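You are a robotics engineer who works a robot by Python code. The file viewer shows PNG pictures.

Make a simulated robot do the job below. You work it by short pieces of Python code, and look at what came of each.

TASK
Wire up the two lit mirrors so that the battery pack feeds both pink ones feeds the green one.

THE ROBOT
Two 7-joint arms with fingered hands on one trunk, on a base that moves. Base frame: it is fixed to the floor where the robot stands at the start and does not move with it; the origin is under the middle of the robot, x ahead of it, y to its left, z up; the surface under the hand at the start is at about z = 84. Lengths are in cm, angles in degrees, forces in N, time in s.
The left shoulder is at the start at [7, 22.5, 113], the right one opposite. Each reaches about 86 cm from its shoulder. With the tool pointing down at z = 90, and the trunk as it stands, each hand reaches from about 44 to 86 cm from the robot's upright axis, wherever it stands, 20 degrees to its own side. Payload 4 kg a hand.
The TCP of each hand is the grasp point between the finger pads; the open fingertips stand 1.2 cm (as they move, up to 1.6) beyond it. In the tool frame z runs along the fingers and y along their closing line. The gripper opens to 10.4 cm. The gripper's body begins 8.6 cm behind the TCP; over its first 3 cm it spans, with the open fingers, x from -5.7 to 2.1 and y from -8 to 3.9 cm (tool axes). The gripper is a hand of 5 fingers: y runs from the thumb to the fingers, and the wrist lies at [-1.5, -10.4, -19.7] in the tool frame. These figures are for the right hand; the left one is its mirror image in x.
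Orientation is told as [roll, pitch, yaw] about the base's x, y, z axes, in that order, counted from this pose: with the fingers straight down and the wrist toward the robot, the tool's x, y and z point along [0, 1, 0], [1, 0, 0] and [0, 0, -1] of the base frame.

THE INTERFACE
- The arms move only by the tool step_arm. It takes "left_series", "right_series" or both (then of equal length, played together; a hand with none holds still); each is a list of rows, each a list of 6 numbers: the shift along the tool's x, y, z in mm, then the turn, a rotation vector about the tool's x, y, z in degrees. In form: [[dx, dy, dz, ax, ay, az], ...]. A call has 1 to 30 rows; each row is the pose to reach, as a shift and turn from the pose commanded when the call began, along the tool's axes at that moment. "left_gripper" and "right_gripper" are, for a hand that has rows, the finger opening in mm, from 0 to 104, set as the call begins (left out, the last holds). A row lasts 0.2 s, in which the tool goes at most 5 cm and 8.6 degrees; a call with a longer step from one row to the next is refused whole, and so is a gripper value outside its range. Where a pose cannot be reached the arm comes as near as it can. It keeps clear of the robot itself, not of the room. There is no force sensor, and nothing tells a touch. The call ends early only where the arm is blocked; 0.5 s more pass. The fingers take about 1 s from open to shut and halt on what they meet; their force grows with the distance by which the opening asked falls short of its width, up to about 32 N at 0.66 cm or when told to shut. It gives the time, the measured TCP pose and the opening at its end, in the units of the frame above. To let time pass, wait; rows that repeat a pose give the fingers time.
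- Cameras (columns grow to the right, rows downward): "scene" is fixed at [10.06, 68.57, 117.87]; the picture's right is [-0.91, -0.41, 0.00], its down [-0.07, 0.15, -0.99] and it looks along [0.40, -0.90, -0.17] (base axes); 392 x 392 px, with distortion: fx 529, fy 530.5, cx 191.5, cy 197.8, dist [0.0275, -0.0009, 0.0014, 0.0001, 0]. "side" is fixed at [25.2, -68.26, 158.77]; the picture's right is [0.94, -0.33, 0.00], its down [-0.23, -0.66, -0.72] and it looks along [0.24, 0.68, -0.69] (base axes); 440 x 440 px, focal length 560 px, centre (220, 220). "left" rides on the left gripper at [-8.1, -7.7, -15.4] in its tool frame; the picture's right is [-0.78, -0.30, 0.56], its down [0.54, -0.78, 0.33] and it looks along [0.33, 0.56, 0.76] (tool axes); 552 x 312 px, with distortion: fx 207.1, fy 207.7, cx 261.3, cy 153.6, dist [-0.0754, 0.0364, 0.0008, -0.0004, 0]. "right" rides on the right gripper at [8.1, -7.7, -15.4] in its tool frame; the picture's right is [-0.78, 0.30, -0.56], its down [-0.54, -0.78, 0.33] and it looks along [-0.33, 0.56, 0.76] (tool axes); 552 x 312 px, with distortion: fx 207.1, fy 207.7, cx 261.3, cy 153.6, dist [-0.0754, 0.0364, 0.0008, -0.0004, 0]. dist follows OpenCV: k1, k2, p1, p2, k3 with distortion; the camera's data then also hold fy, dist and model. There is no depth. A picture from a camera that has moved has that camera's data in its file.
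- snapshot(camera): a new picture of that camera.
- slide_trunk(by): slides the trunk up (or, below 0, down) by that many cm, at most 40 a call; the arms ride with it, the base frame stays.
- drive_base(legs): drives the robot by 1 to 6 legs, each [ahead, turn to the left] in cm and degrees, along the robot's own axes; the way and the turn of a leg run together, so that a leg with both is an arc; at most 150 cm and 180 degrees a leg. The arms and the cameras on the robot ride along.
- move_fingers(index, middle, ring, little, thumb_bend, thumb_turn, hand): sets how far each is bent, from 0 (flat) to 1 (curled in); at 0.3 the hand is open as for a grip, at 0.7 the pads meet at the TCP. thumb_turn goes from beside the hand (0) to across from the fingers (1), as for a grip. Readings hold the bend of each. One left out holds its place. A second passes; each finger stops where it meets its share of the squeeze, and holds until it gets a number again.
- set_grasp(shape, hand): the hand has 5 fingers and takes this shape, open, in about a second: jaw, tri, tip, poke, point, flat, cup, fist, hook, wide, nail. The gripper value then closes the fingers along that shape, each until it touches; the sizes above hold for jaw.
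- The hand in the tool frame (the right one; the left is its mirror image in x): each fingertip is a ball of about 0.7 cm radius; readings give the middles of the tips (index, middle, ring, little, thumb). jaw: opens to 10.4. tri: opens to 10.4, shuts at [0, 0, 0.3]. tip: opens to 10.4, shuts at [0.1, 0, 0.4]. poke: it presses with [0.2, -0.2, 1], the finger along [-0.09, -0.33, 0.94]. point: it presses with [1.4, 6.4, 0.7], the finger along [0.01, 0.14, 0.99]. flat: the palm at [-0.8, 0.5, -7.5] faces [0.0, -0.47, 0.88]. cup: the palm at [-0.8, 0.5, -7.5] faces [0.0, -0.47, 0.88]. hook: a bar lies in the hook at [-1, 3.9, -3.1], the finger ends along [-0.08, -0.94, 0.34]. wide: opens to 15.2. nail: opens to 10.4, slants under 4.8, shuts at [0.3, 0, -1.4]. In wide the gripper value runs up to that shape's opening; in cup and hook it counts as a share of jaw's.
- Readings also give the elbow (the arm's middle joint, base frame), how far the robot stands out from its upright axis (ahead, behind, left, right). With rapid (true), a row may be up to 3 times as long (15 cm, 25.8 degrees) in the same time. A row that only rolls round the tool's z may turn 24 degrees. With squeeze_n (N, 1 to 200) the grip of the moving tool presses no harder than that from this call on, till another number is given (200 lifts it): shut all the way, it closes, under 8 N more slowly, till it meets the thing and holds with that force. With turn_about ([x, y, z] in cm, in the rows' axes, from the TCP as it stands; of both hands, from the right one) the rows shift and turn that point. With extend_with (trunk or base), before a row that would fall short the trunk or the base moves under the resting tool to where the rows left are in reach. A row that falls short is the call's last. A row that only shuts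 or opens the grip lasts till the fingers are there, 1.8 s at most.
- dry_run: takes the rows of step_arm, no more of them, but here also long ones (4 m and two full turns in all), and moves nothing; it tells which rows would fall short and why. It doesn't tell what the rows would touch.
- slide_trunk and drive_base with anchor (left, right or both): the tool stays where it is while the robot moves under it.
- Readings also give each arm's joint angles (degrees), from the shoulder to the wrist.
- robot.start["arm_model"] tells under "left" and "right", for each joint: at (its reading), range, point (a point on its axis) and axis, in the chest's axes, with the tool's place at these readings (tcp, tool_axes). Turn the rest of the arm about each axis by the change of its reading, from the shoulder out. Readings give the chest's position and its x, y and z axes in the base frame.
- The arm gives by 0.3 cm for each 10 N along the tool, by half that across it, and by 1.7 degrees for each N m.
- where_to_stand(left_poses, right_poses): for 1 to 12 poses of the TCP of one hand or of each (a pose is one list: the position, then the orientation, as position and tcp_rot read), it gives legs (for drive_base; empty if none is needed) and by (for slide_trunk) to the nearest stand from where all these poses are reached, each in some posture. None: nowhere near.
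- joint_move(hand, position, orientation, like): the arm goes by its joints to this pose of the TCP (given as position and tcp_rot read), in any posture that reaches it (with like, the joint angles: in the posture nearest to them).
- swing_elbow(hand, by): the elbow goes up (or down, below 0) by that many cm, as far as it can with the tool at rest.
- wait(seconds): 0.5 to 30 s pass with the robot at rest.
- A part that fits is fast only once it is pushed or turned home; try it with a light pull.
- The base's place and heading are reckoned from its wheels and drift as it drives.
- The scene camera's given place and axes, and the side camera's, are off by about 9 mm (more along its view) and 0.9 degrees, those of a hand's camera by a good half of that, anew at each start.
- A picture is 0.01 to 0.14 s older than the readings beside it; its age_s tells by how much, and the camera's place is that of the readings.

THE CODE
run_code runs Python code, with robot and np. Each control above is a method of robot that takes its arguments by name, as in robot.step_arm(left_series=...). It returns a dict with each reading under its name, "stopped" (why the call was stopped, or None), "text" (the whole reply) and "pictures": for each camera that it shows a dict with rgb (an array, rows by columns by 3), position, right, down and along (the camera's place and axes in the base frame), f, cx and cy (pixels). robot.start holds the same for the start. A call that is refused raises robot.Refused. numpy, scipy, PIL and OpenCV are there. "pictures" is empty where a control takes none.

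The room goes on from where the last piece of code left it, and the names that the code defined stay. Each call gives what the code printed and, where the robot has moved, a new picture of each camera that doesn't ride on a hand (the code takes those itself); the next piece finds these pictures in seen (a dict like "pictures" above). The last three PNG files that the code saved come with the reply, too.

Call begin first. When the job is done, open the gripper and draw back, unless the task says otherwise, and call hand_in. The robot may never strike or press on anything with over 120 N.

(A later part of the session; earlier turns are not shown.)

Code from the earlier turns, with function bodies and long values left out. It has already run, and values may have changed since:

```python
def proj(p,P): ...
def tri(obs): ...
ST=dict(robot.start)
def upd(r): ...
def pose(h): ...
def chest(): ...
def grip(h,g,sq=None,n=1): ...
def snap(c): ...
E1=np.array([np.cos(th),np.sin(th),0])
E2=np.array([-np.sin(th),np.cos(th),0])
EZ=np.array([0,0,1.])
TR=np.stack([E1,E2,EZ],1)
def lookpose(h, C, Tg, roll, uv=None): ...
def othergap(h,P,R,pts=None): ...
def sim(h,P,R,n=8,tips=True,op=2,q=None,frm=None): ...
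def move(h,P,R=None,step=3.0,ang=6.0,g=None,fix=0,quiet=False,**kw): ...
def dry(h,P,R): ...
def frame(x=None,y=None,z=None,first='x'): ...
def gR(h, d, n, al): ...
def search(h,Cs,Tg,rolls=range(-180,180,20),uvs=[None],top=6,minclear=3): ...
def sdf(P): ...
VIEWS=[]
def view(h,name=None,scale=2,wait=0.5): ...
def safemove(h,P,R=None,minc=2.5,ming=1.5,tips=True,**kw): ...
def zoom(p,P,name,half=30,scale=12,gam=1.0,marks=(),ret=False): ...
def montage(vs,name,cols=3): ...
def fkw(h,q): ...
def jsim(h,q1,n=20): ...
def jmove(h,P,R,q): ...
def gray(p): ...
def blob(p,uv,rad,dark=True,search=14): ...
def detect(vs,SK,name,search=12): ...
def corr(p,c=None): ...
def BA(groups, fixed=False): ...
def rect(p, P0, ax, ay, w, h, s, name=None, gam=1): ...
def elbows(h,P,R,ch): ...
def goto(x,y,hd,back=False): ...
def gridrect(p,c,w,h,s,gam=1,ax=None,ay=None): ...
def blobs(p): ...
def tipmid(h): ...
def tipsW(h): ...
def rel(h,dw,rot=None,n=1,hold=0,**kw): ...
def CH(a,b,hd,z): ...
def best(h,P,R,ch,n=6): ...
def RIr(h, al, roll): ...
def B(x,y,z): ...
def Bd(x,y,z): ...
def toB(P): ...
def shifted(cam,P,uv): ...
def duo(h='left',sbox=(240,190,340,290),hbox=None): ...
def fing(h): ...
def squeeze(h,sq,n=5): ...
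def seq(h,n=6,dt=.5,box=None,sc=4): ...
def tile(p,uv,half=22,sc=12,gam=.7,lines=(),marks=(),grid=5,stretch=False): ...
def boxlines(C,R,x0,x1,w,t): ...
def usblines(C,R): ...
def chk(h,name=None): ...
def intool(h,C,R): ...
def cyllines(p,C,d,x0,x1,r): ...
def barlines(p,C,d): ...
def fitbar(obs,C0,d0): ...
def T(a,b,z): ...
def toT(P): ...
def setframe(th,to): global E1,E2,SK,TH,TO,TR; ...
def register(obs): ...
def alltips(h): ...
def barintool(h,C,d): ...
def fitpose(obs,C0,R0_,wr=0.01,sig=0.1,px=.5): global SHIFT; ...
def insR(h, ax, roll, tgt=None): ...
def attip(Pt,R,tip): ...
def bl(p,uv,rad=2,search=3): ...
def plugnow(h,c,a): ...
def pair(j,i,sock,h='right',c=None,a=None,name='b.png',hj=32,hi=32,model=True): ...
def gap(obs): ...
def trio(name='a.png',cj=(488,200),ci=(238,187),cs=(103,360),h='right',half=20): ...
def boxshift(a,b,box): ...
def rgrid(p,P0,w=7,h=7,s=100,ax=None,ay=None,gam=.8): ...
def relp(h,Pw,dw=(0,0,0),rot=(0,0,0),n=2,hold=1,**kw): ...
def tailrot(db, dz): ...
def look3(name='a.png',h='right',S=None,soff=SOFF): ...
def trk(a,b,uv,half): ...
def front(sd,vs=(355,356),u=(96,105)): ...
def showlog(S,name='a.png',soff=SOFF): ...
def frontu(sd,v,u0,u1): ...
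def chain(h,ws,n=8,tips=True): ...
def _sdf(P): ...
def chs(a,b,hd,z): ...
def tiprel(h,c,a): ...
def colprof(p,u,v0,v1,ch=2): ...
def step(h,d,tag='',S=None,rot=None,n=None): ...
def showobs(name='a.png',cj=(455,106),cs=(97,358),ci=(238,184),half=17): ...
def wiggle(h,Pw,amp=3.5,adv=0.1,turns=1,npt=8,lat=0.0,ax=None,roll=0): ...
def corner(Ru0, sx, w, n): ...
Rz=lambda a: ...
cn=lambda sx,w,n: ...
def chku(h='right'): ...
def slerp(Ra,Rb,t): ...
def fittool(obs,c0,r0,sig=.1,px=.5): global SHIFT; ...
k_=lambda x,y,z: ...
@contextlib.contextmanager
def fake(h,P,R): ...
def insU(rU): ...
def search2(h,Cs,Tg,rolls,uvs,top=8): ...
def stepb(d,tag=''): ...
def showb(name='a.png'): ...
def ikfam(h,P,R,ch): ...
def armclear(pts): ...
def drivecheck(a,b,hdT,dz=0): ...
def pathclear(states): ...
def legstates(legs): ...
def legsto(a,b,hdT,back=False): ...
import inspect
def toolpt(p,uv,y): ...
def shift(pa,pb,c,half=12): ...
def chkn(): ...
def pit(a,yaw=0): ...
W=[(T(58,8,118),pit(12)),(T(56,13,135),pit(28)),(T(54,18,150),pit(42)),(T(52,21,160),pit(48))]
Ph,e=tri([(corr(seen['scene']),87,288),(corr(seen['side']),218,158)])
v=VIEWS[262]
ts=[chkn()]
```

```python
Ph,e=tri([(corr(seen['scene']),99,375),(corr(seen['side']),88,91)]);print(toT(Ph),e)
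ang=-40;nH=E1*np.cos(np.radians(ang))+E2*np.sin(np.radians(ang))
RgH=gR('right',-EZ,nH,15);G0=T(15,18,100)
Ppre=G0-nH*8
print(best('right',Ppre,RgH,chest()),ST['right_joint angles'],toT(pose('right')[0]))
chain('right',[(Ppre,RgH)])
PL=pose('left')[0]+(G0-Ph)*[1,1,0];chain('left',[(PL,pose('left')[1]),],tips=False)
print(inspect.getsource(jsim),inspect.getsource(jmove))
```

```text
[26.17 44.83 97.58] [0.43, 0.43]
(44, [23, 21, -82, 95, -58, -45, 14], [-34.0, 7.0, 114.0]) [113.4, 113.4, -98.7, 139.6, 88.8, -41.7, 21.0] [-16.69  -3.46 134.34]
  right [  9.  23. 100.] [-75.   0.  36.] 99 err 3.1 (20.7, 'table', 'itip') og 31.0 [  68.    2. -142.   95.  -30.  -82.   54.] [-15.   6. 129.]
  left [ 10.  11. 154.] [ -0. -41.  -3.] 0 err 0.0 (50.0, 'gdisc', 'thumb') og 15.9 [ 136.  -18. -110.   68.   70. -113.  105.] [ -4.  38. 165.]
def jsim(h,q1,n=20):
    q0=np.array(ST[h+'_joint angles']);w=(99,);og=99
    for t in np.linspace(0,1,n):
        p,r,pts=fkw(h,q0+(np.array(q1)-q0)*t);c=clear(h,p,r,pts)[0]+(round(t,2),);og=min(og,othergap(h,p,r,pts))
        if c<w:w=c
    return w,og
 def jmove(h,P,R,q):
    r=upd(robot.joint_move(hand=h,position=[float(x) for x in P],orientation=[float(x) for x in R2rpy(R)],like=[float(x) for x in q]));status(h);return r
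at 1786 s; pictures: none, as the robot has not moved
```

```python
Ppre=G0-nH*10
b=best('right',Ppre,RgH,chest());print(b,jsim('right',b[1]))
jmove('right',Ppre,RgH,b[1])
ts=[chkn()]
P,R=pose('left')
safemove('left',P+(T(20,22,0)-Ph)*[1,1,0],R,minc=5,step=1.2,tips=False)
ts.append(chkn())
safemove('left',PL,R,minc=5,step=.7,tips=False)
ts.append(chkn());montage(ts,'a.png',3)
p=view('right','b.png')
```

```text
(44, [21, 21, -82, 97, -59, -47, 13], [-35.0, 7.0, 114.0]) ((21.6, 'table', 'itip', np.float64(0.95)), 36.6)
right P [  9.63  21.01 100.03] T [  7.3   24.44 100.01] rpy [-74.8, 0.1, 36.2] op 3.42 q [19.2, 20.7, -79.3, 96.3, -59.3, -44.8, 10.7] elb [-36.33, 15.44, 113.77] [(21.5, 'table', 'itip'), (28.6, 'gbox', 'itip'), (28.9, 'bbox', 'itip')]
0.67 [-0.41  0.91 -1.39 -0.24 -1.31 -1.45] [ 21.33  38.03 154.04]
moved left err 0.25 0.3
0.67 [-0.41  0.91 -1.39 -0.24 -1.31 -1.45] [ 15.14  15.06 153.83]
NOT MOVED left hand would fall short: row 9, 10 (row 9: the arm would meet the robot's body; short by 0.4 cm and 0.0 degrees; no clear posture reaches the last pose from here; it does with the tool turned by [1.0, 15.0, 0.0] degrees about the base axes; with extend_with the robot looks for a place from which the rows are in reach)
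left fingertips at the last pose, as now bent (base frame): [[9.3, 6.8, 155.7], [5.6, 8.2, 158.1], [5.0, 9.9, 158.5], [4.7, 11.1, 158.8], [7.6, 6.9, 154.3]]
0.67 [-0.41  0.91 -1.39 -0.24 -1.31 -1.45] [ 15.14  15.06 153.83]
at 1798 s; pictures: scene, side, a.png, b.png
```

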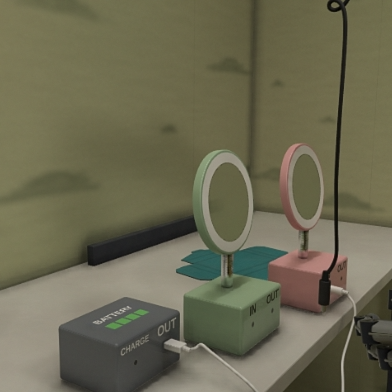

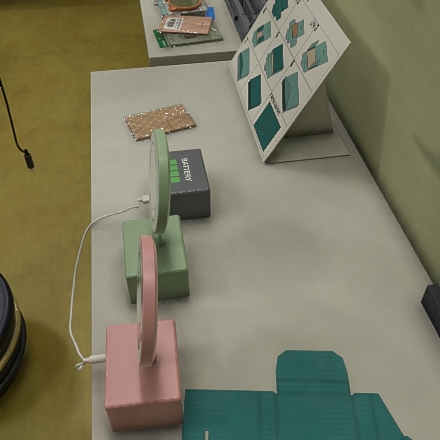

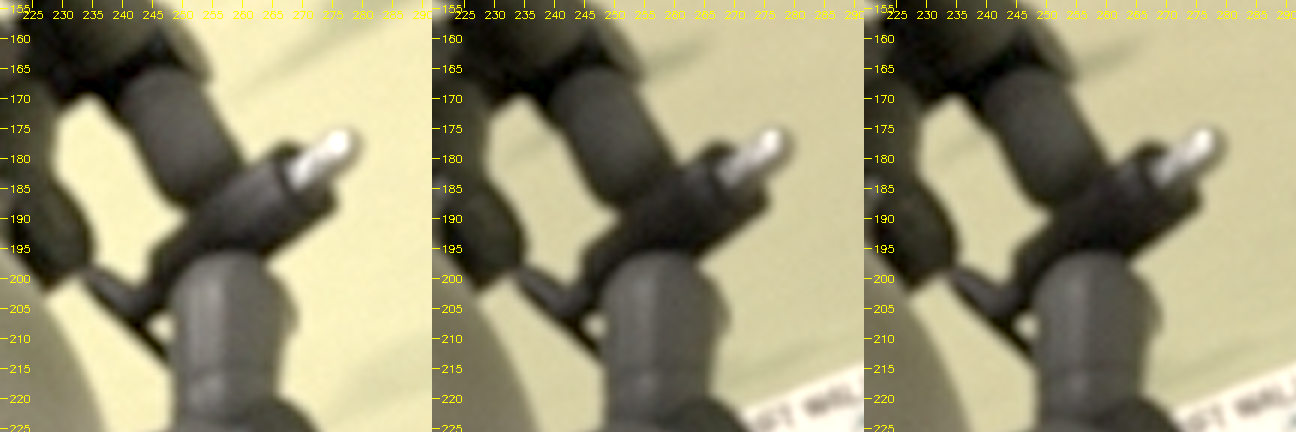

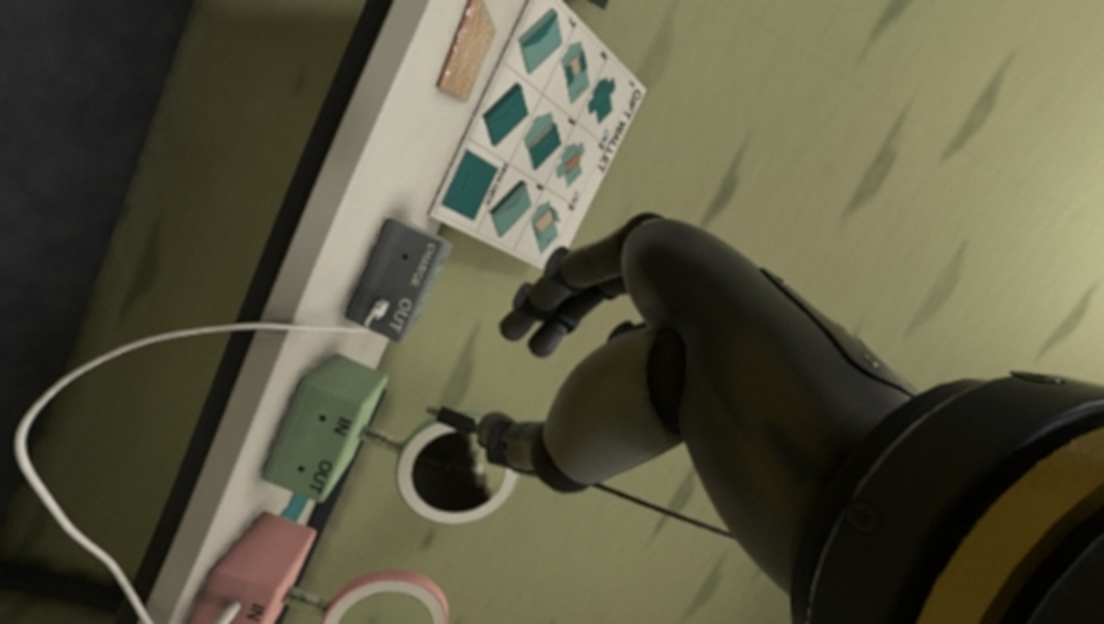

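```python
vs=[];ss=[]
for k in range(6):
    vs.append(view('right',wait=.5));ss.append(snap('scene'))
montage([tile(v,(235,200),half=36,sc=4,stretch=True) for v in vs]+[tile(v,(325,290),half=36,sc=4,stretch=True) for v in ss],'a.png',6)
```

```text
at 1804 s; pictures: scene, side, a.png
```

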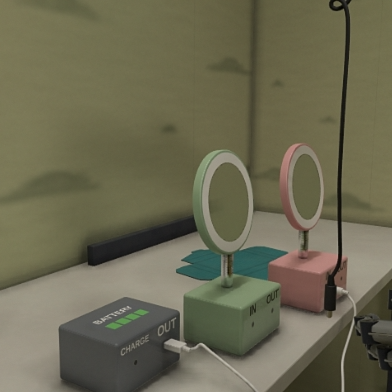

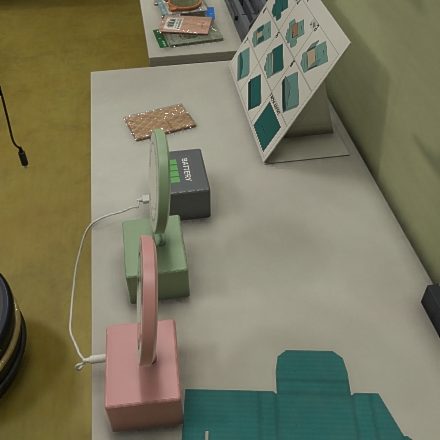

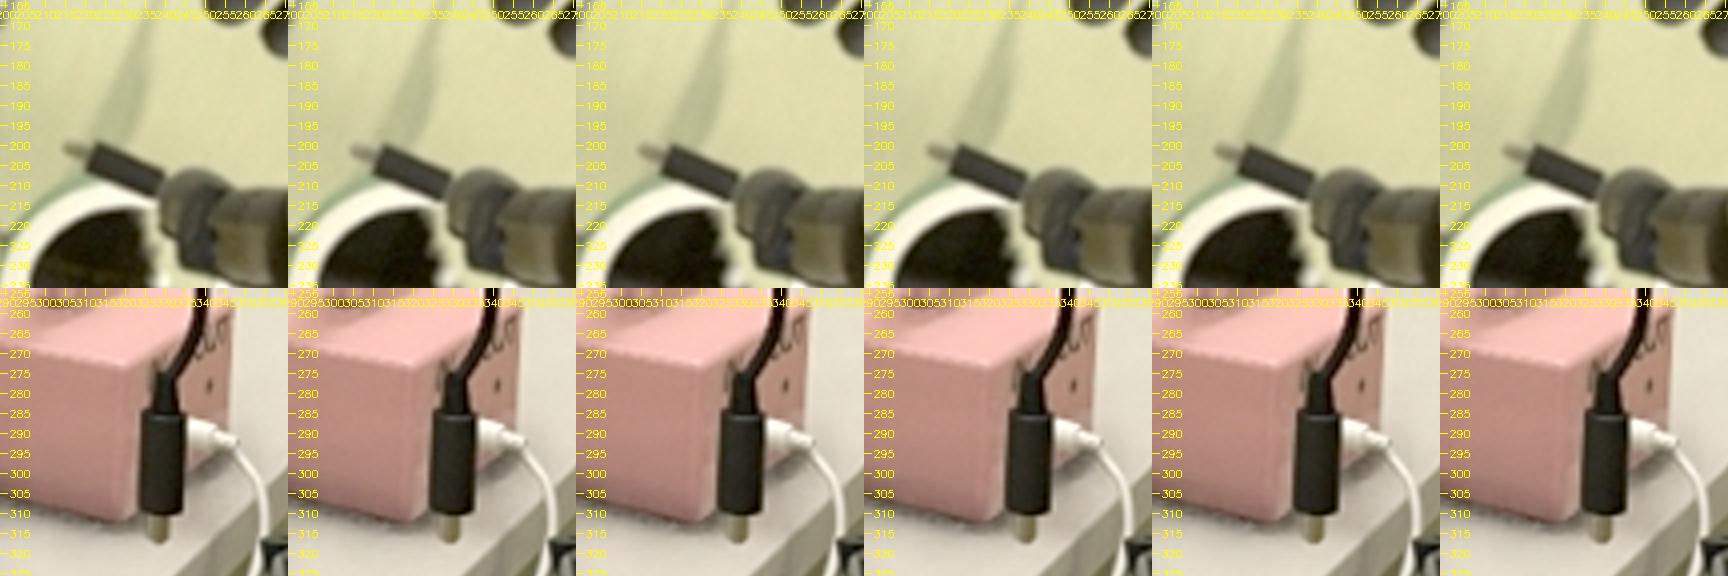

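```python
v0=vs[-1];sc=ss[-1]
C,d=fitbar([(v0,2.25,(215.5,200.5)),(v0,1.3,(222.5,203)),(v0,-1.3,(239,210)),(sc,2.25,(328.5,317.5)),(sc,1.3,(329,310)),(sc,-1.3,(329.7,284.5))],G0,-EZ)
print(toT(C),d@TR)
vs=[v0]
for off in [(-3.5,1.5,0),(-3.5,-1.0,-3.5)]:
    Pv=C+nH*off[0]*1.3+RgH[:,1]*off[1]+EZ*(.5+off[2])
    safemove('right',Pv,RgH,minc=4,step=1.5);vs.append(view('right'))
montage([tile(v,proj(corr(v),C)[0],half=28,sc=10,stretch=True,lines=barlines(v,C,d)) for v in vs],'a.png',3);chkn();
```

```text
res 1.77 0.86 shifts [ 0.34  0.37 -0.81 -0.34 -0.37  0.81]
[18.   17.95 98.68] [-0.03  0.02 -1.  ]
moved right err 0.15 0.2
moved right err 0.24 0.2
0.67 [-0.41  0.91 -1.39 -0.24 -1.31 -1.45] [ 15.17  15.07 153.84]
at 1807 s; pictures: scene, side, a.png
```

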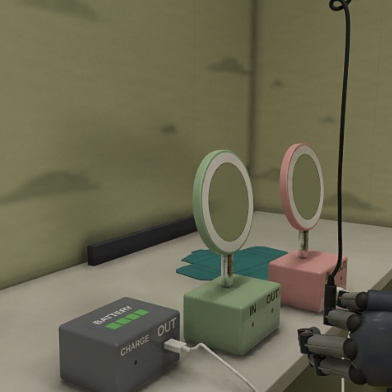

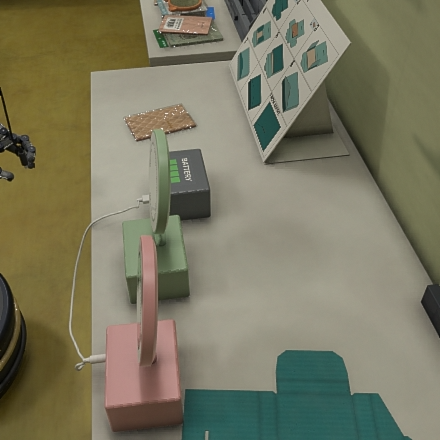

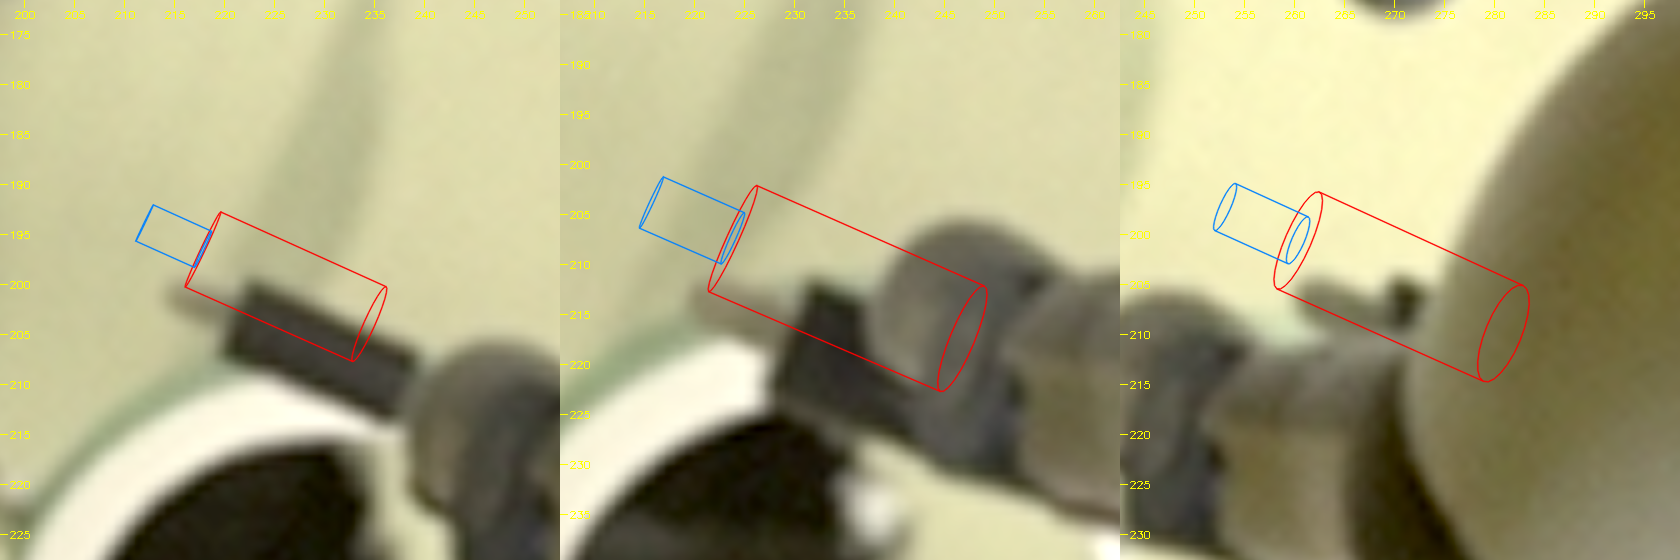

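```python
Tp,e=tri([(corr(vs[0]),214.3,201),(corr(vs[1]),219.8,213.8),(corr(vs[2]),260.3,205.7)]);print(toT(Tp),e)
C=Tp-d*2.25
for off in [(-4,-3.0,3.5),(-3.5,-2.5,-1.0)]:
    Pv=C+nH*off[0]+RgH[:,1]*off[1]+EZ*(.5+off[2])
    safemove('right',Pv,RgH,minc=4,step=1.5);vs.append(view('right'))
montage([tile(v,proj(corr(v),C)[0],half=28,sc=14,stretch=True,lines=barlines(v,C,d)) for v in vs[3:]],'a.png',2);chkn();
```

```text
[15.97 18.08 97.16] [0.08, 0.04, 0.05]
moved right err 0.23 0.4
moved right err 0.18 0.3
0.67 [-0.41  0.91 -1.39 -0.24 -1.31 -1.45] [ 15.17  15.07 153.84]
at 1811 s; pictures: scene, side, a.png
```

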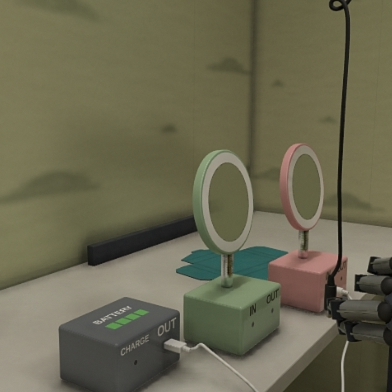

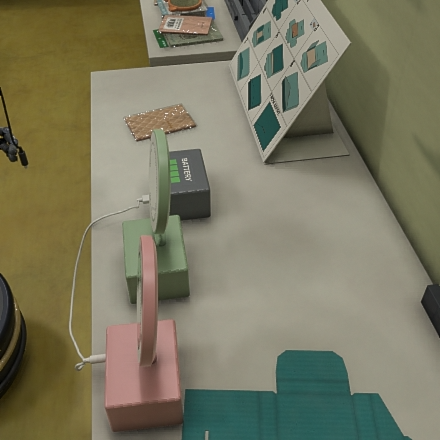

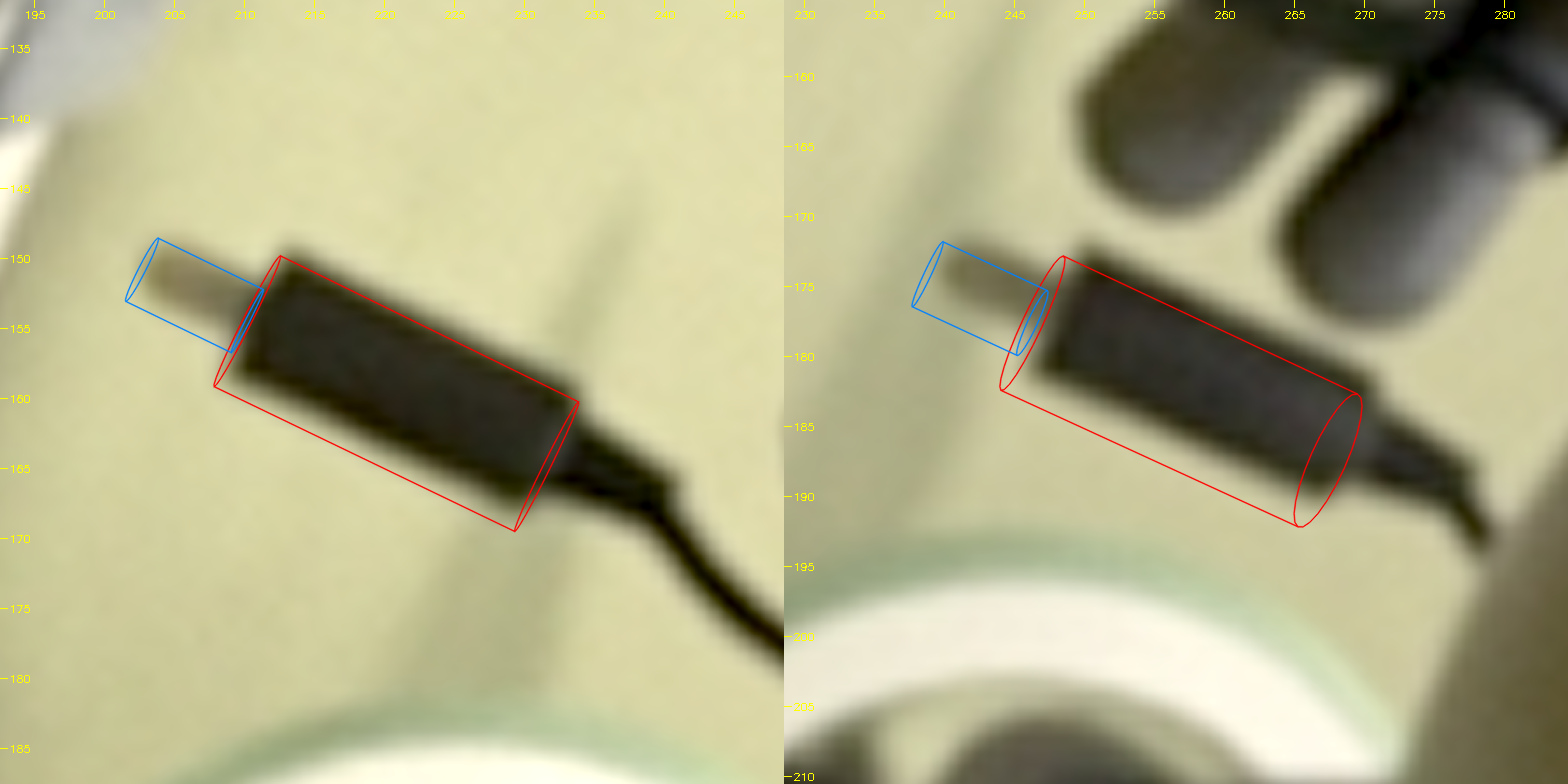

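```python
obs=[(vs[0],2.25,(214.3,201)),(vs[0],1.3,(221,203.5)),(vs[1],2.25,(219.8,213.8)),(vs[1],1.3,(229.3,217.5)),(vs[2],2.25,(260.3,205.7)),
(vs[3],2.25,(202.9,150.6)),(vs[3],1.3,(211,153.7)),(vs[3],-1.3,(231.7,163.6)),(vs[4],2.25,(239.9,173.3)),(vs[4],1.3,(248,176.8)),(vs[4],-1.3,(268.7,186))]
C,d=fitbar(obs,C,d);print(toT(C),d@TR)
RgH=gR('right',d,nH,25);cG=np.array([.42,.03,.3]);PG=C-RgH@cG
print(best('right',PG,RgH,chest()))
safemove('right',PG-nH*3,RgH,minc=4,step=1.2);w1=view('right')
safemove('right',PG-nH*.0,RgH,minc=4,step=.6,fix=1);w2=view('right');barintool('right',C,d)
montage([tile(v,(252,190),half=32,sc=12,stretch=True,lines=barlines(v,C,d)) for v in (w1,w2)],'a.png',2);chkn();
```

```text
res 0.44 0.17 shifts [ 0.01  0.   -0.03 -0.05 -0.07 -0.02 -0.   -0.01 -0.04  0.03  0.   -0.01
  0.02  0.08  0.1 ]
[16.21 18.09 99.44] [-0.1   0.01 -1.  ]
(43, [45, 20, -89, 87, -21, -41, 10], [-26.0, 2.0, 121.0])
moved right err 0.1 0.3
moved right err 0.07 0.3
centre [0.39 0.08 0.33] axis [ 0.91 -0.    0.42] alpha 25.0 yaw -0.1
0.67 [-0.41  0.91 -1.39 -0.24 -1.31 -1.45] [ 15.15  15.05 153.82]
at 1815 s; pictures: scene, side, a.png
```

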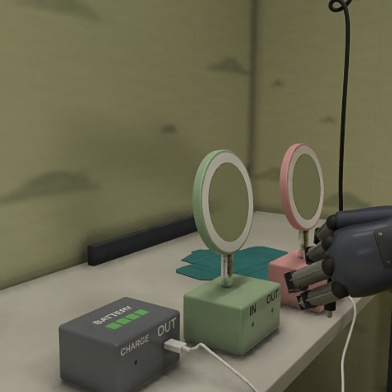

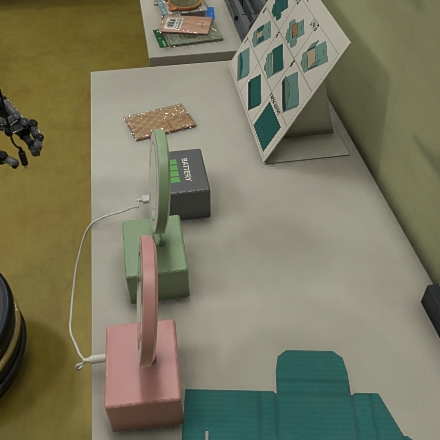

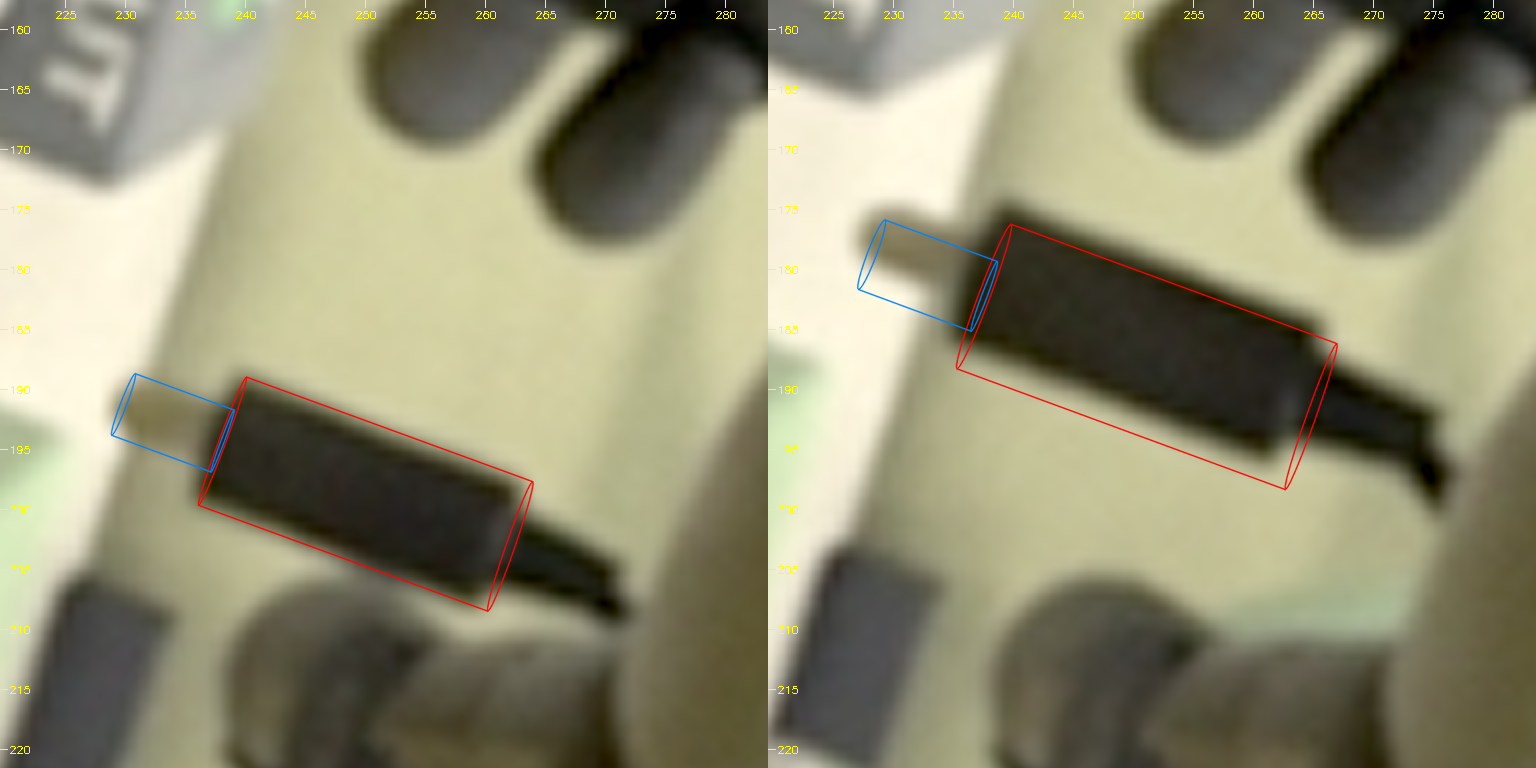

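```python
def jac(v,Q):
    pc=corr(v);return np.stack([(proj(pc,Q+v['R'][:,i]*.05)[0]-proj(pc,Q-v['R'][:,i]*.05)[0])/.1 for i in range(3)],1)
J=jac(w2,C);print(J.round(1))
res=np.array([(237+263.5)/2,(180.3+190)/2])-proj(corr(w2),C)[0];dt=np.linalg.pinv(J)@res;print(res,dt)
cnow=w2['R'].T@(C-w2['P'])+dt;print(cnow)
rel('right',w2['R']@(cnow-np.array([.36,.03,.26])),n=2,hold=1)
grip('right',20,8,n=3);ts=[chk('right')]
grip('right',0,8,n=5);upd(robot.wait(seconds=1));ts.append(chk('right'))
ts.append(tile(VIEWS[203],(255,192),half=36,sc=6,stretch=True))
montage(ts,'a.png',3);chkn();
```

```text
[[-8.9  3.6 -5.8]
 [-5.3 -9.7  2.3]]
[-0.88 -2.05] [0.15 0.13 0.  ]
[0.54 0.21 0.33]
op 1.81 [0.91, 1.68, 0.43] [-0.93, 1.63, 0.41] [0.01, -1.75, 0.24] [0.62, 0.63, 0.95, 0.96, 0.63, 1.0]
op 0.0 [1.09, 0.29, 0.39] [-0.98, 0.2, 0.43] [-0.16, -0.6, 0.39] [0.68, 0.71, 1.0, 1.0, 0.7, 1.0]
0.66 [-0.41  0.91 -1.39 -0.21 -1.3  -1.46] [ 15.15  15.04 153.82]
at 1820 s; pictures: scene, side, a.png
```

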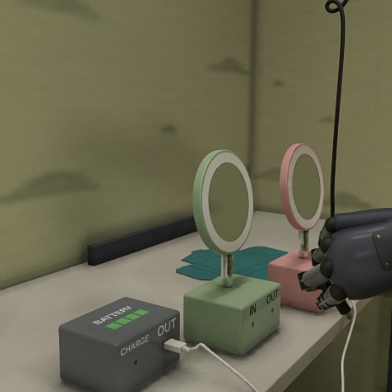

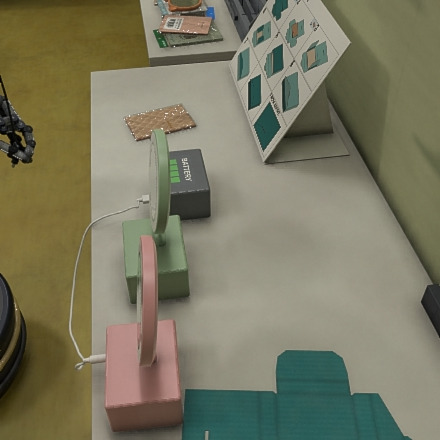

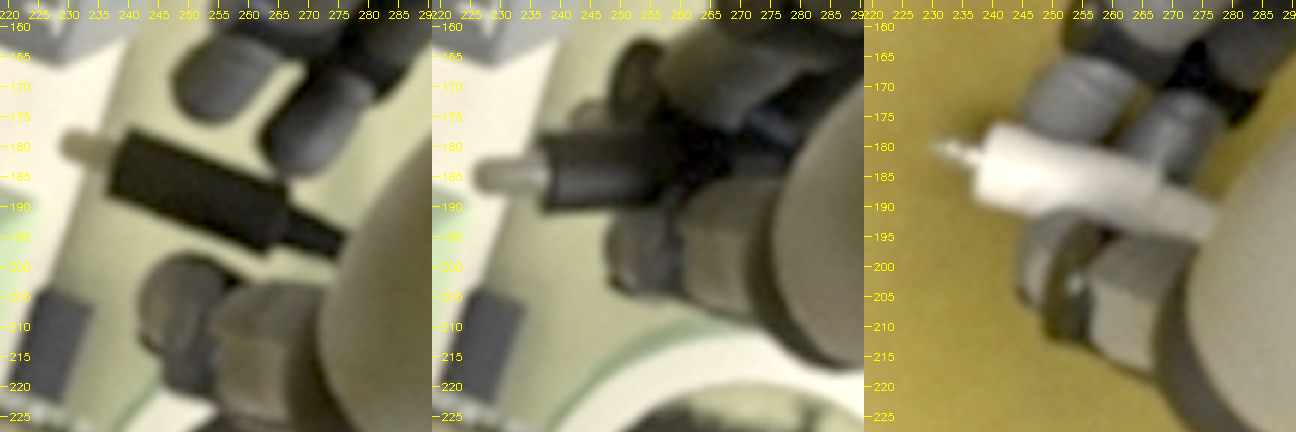

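```python
grip('right',34,8,n=4)
rel('right',-nH*3,n=5,hold=1)
RgH=gR('right',d,nH,9)
us=[]
for off in [(-3.5,-2.8,3.5),(-2.5,-2.0,-1.5),(-2.5,0,0)]:
    Pv=C+nH*off[0]+RgH[:,1]*off[1]+EZ*(.5+off[2])
    safemove('right',Pv,RgH,minc=4,step=1.2);us.append(view('right',wait=1.5))
montage([tile(v,proj(corr(v),C)[0],half=26,sc=12,stretch=True,lines=barlines(v,C,d)) for v in us],'a.png',3);chkn();
```

```text
moved right err 0.27 0.2
moved right err 0.19 0.2
moved right err 0.16 0.2
0.67 [-0.41  0.91 -1.39 -0.31 -1.34 -1.53] [ 15.14  15.04 153.82]
at 1832 s; pictures: scene, side, a.png
```

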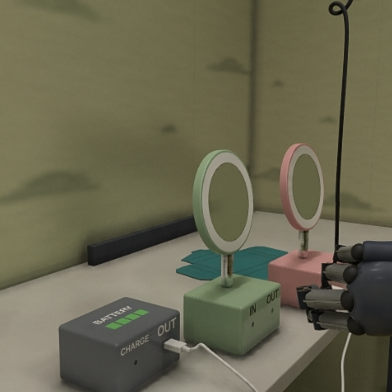

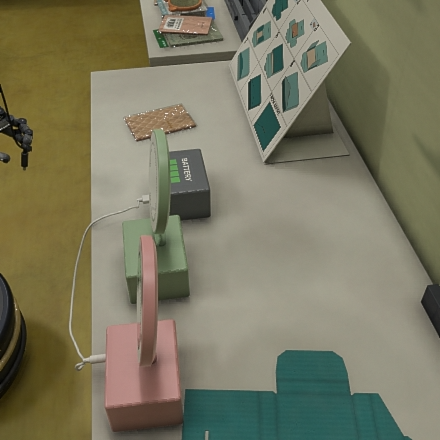

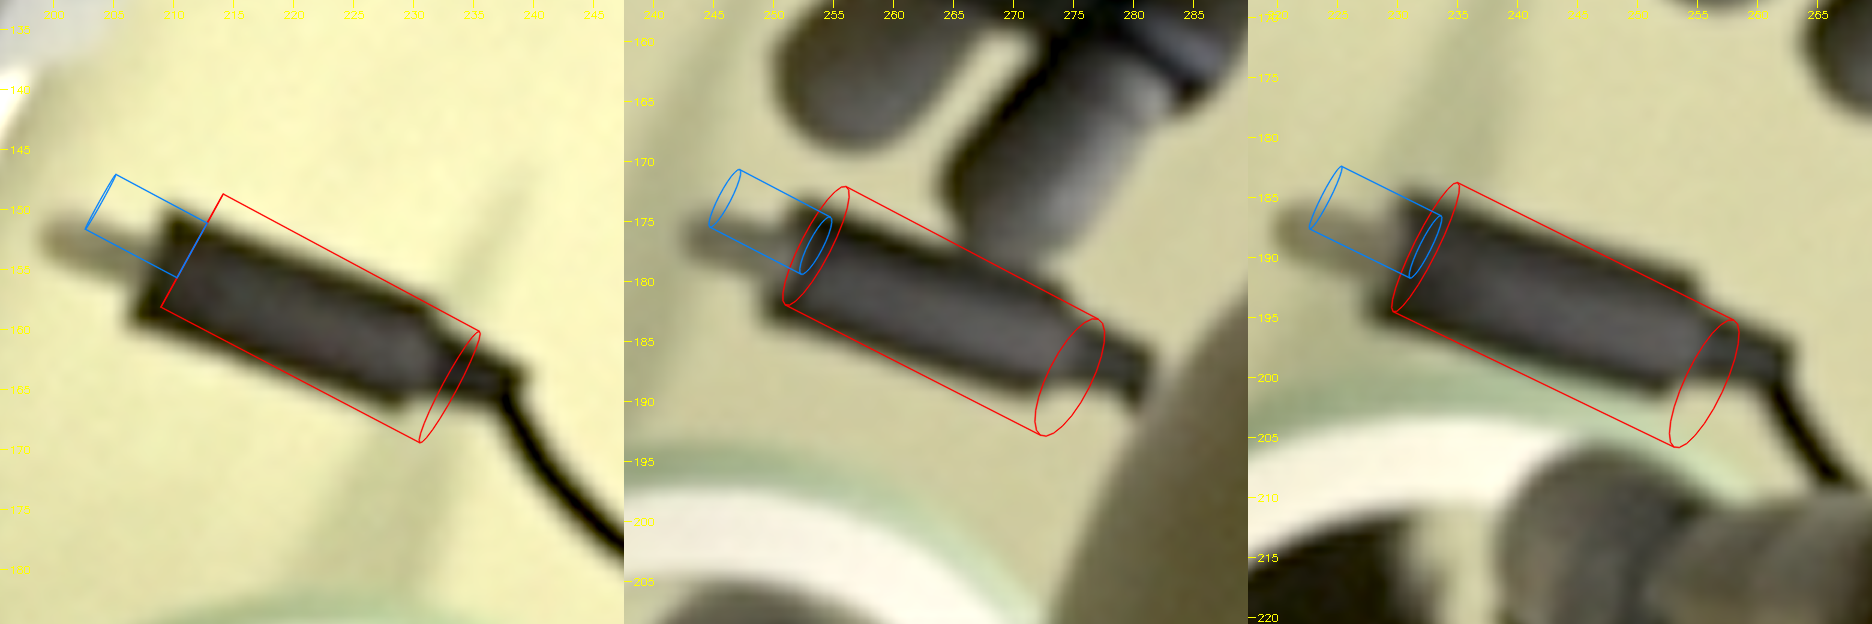

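```python
obs=[(us[0],2.25,(199,152)),(us[0],1.3,(207.8,154.8)),(us[0],-1.3,(230,162)),(us[1],2.25,(242.6,176)),(us[1],1.3,(250.8,178)),(us[1],-1.3,(273,185)),(us[2],2.25,(219.8,187.6)),(us[2],1.3,(229.2,189.8)),(us[2],-1.3,(253.4,196.7))]
C,d=fitbar(obs,C,d);print(toT(C),d@TR)
for yw in (-28,22):
    Ry=Rz(yw)@RgH;ny=Rz(yw)@nH
    Pv=C-ny*2.8-Ry[:,1]*1.3+EZ*1.5
    if safemove('right',Pv,Ry,minc=4,step=1.2,ang=4) is not None: us.append(view('right',wait=1))
montage([tile(v,proj(corr(v),C)[0],half=26,sc=15,stretch=True,lines=barlines(v,C,d)) for v in us[3:]],'a.png',2);chkn();
```

```text
res 0.42 0.18 shifts [ 0.02  0.03  0.01 -0.01 -0.05 -0.07 -0.    0.02  0.06]
[16.42 18.   99.17] [-0.24 -0.13 -0.96]
moved right err 0.05 0.1
moved right err 0.18 0.3
0.66 [-0.41  0.91 -1.39 -0.31 -1.34 -1.53] [ 15.14  15.04 153.82]
at 1839 s; pictures: scene, side, a.png
```

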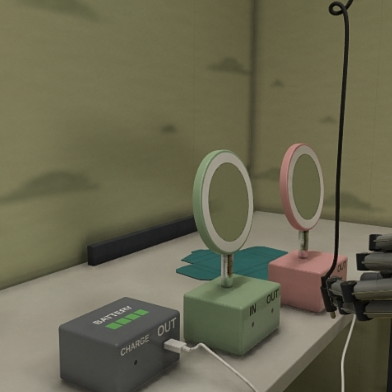

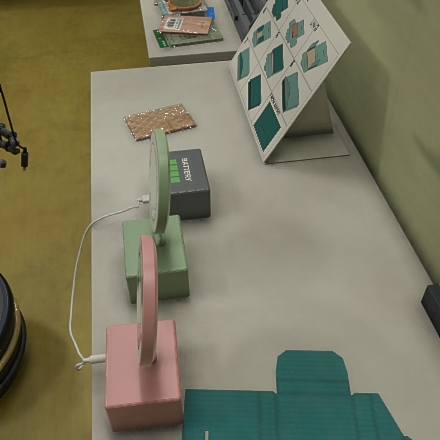

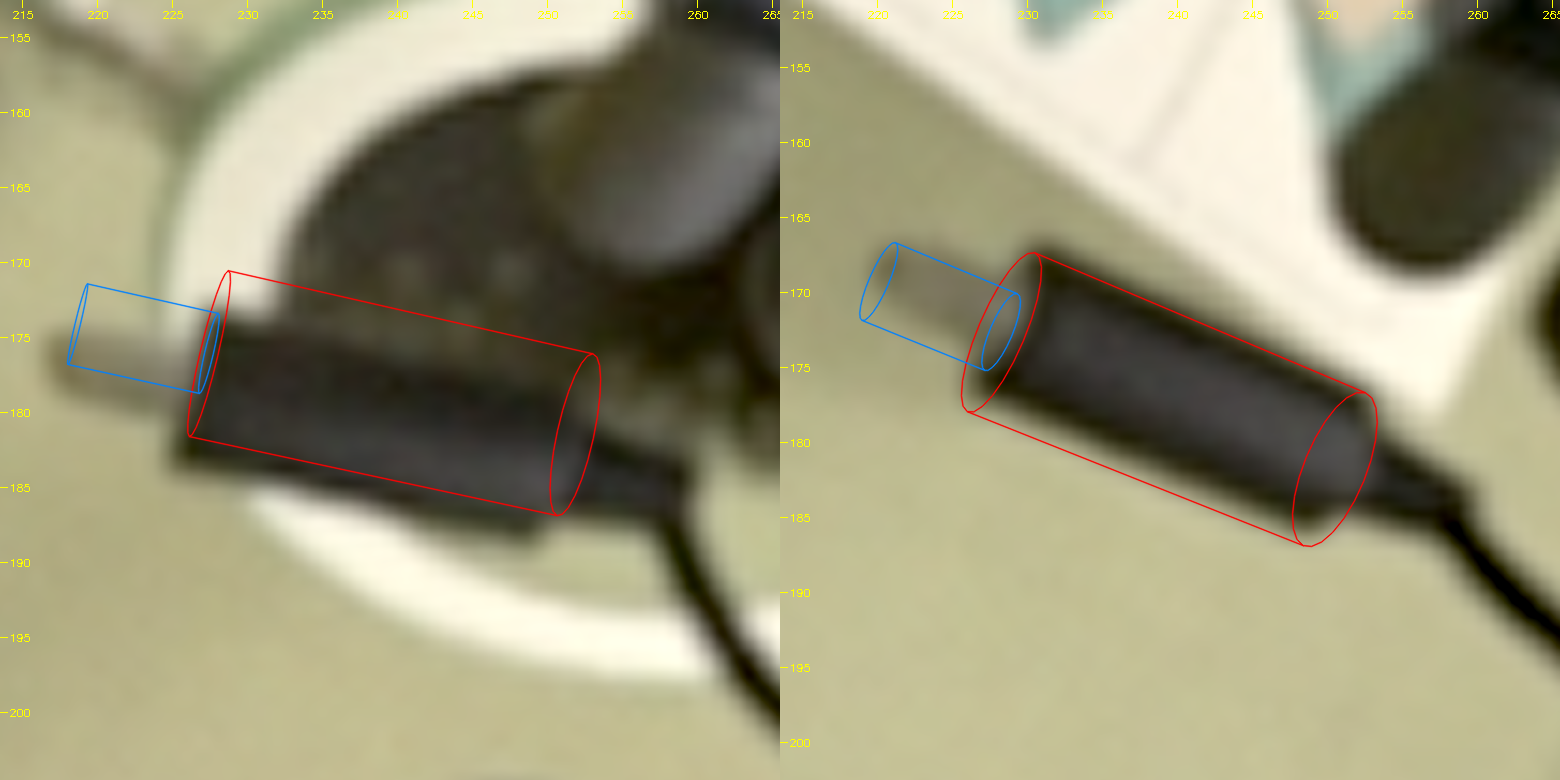

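```python
obs2=obs+[(us[3],2.25,(216.8,176.5)),(us[3],1.3,(226,178.3)),(us[3],-1.3,(250.6,183.7)),(us[4],2.25,(219.8,169)),(us[4],1.3,(228.7,172.2)),(us[4],-1.3,(250.8,181.2))]
C2,d2=fitbar(obs2,C,d);print(toT(C2),d2@TR,(C2-C)@RgH)
C3,d3=fitbar(obs2[6:],C,d);print(toT(C3),d3@TR,(C3-C)@RgH)
C,d=C2,d2
RgH=gR('right',d,nH,9);cG=np.array([.42,.0,.42]);PG=C-RgH@cG;nn=RgH[:,2]
print(best('right',PG,RgH,chest()))
safemove('right',PG-nn*2.5,RgH,minc=4,step=1.2,ang=4);w1=view('right')
safemove('right',PG,RgH,minc=4,step=.6,fix=1);w2=view('right');barintool('right',C,d)
montage([tile(v,(252,190),half=32,sc=12,stretch=True,lines=barlines(v,C,d)) for v in (w1,w2)],'a.png',2);chkn();
```

```text
res 0.55 0.2 shifts [ 0.05  0.07 -0.   -0.08 -0.06 -0.01  0.01 -0.04 -0.04  0.01 -0.01  0.01
  0.02  0.04  0.04]
[16.17 18.03 99.16] [-0.25 -0.13 -0.96] [ 0.07 -0.13 -0.19]
res 0.34 0.17 shifts [ 0.06  0.07 -0.   -0.07 -0.06 -0.01  0.01 -0.02  0.01]
[16.14 18.03 99.16] [-0.25 -0.13 -0.96] [ 0.07 -0.15 -0.21]
(39, [40, 16, -88, 83, -33, -45, -2], [-26.0, 5.0, 119.0])
moved right err 0.14 0.4
moved right err 0.2 0.5
centre [0.4  0.15 0.54] axis [ 0.99 -0.01  0.16] alpha 8.9 yaw -0.4
0.66 [-0.41  0.91 -1.39 -0.31 -1.34 -1.53] [ 15.13  14.93 153.91]
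at 1844 s; pictures: scene, side, a.png
```

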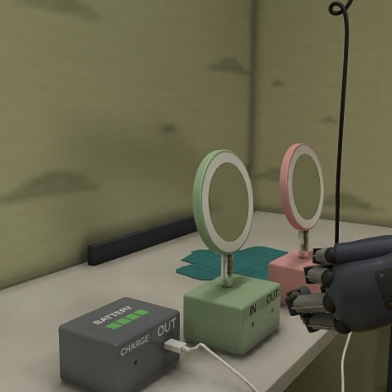

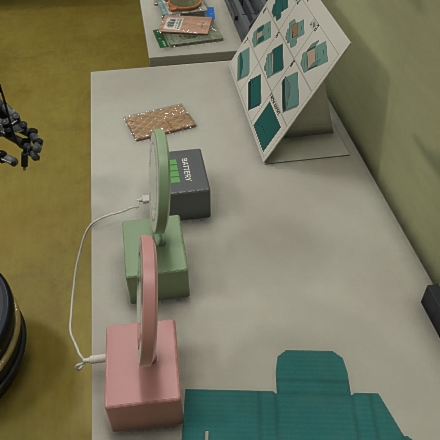

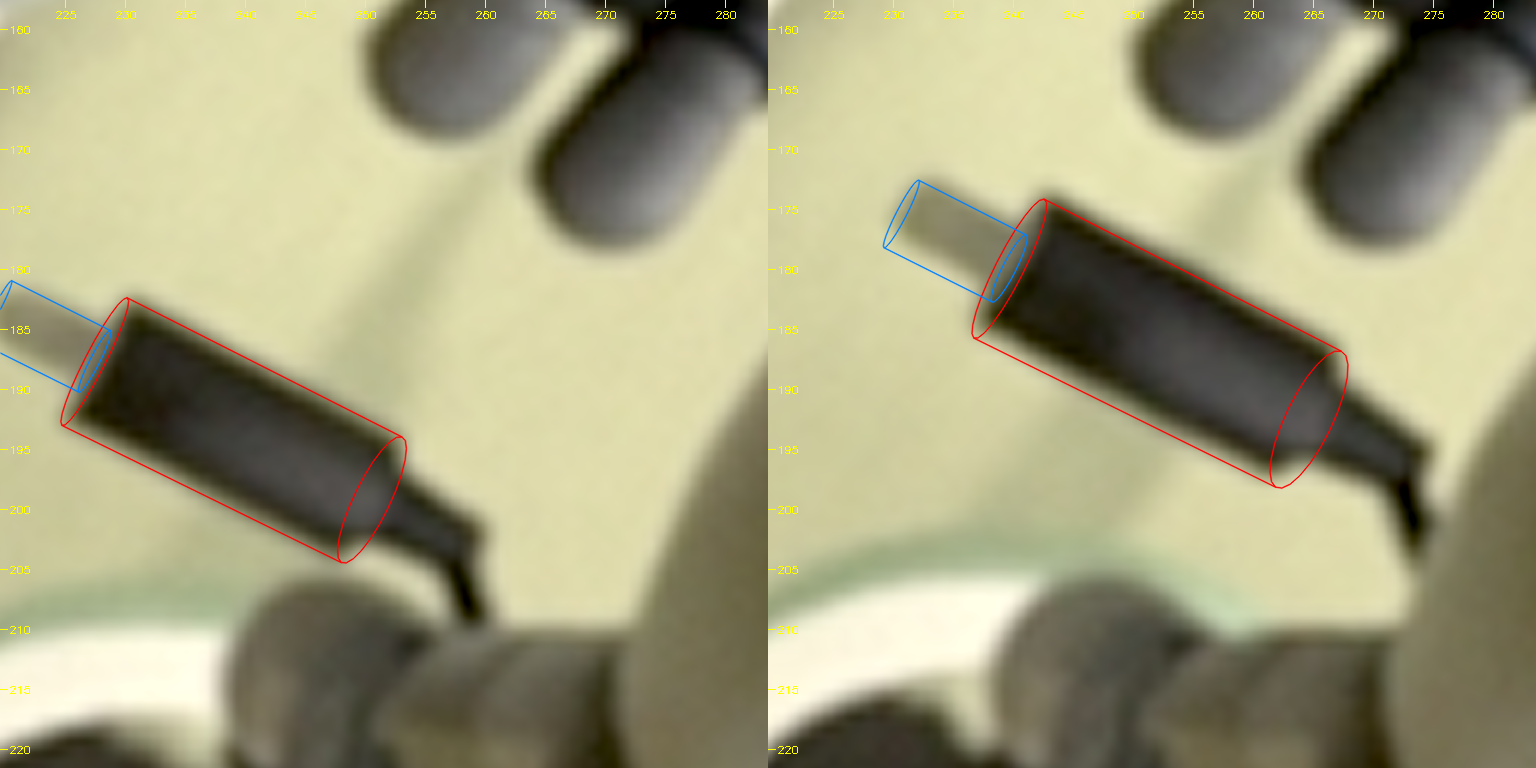

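```python
rel('right',RgH@np.array([0.02,.12,.12]),n=2,hold=1)
grip('right',18,8,n=3);ts=[chk('right')];barintool('right',C,d)
grip('right',6,4,n=8);upd(robot.wait(seconds=1));ts.append(chk('right'))
ts.append(tile(VIEWS[203],(255,192),half=36,sc=6,stretch=True))
montage(ts,'a.png',3);chkn();
```

```text
op 1.76 [0.77, 1.57, 0.32] [-0.92, 1.59, 0.45] [-0.09, -1.66, 0.36] [0.62, 0.63, 0.95, 0.96, 0.63, 1.0]
centre [0.45 0.09 0.39] axis [ 0.99 -0.01  0.16] alpha 8.9 yaw -0.4
op 1.03 [0.92, 1.0, 0.25] [-0.91, 1.02, 0.25] [0.03, -1.05, 0.21] [0.68, 0.68, 1.0, 1.0, 0.66, 1.0]
0.66 [-0.41  0.91 -1.39 -0.31 -1.34 -1.53] [ 15.12  14.91 153.91]
at 1849 s; pictures: scene, side, a.png
```

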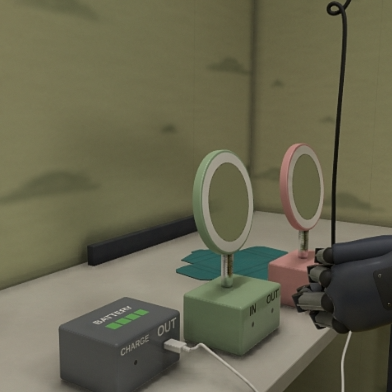

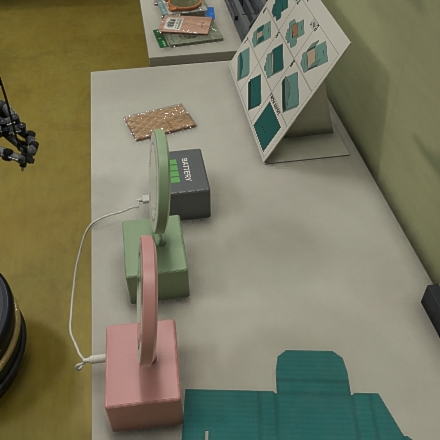

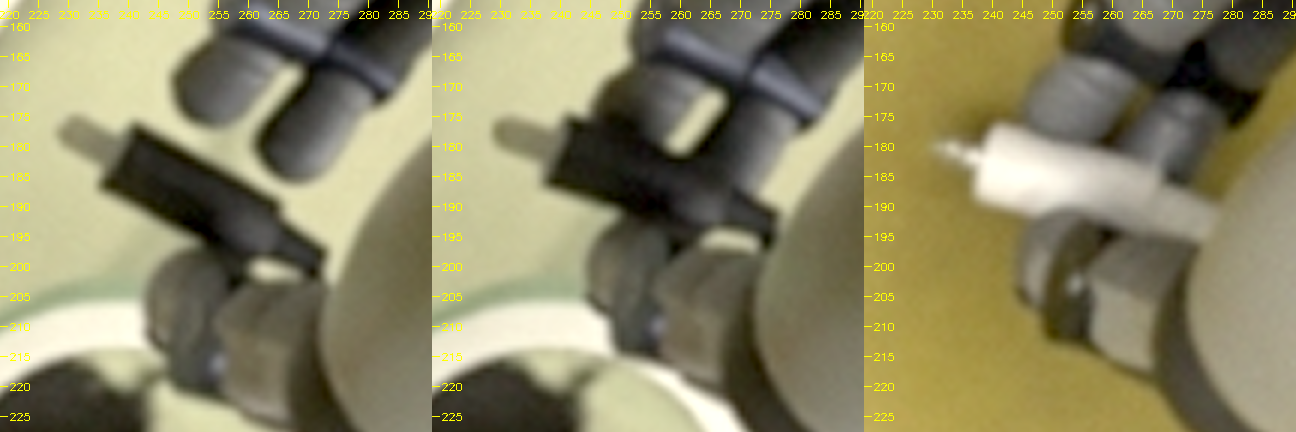

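```python
ts=[ts[1]]
for sq in (6,8):
    squeeze('right',sq,n=5);upd(robot.wait(seconds=1));ts.append(chk('right'))
ts.append(tile(VIEWS[203],(255,192),half=36,sc=6,stretch=True))
montage(ts,'a.png',4);chkn();
```

```text
op 0.73 [0.85, 0.97, 0.39] [-0.89, 0.88, 0.31] [-0.07, -1.09, 0.31] [0.67, 0.69, 1.0, 1.0, 0.67, 1.0]
op 0.73 [0.85, 0.97, 0.39] [-0.89, 0.88, 0.31] [-0.07, -1.09, 0.31] [0.67, 0.69, 1.0, 1.0, 0.67, 1.0]
0.66 [-0.41  0.91 -1.39 -0.31 -1.34 -1.53] [ 15.12  14.91 153.91]
at 1853 s; pictures: scene, side, a.png
```

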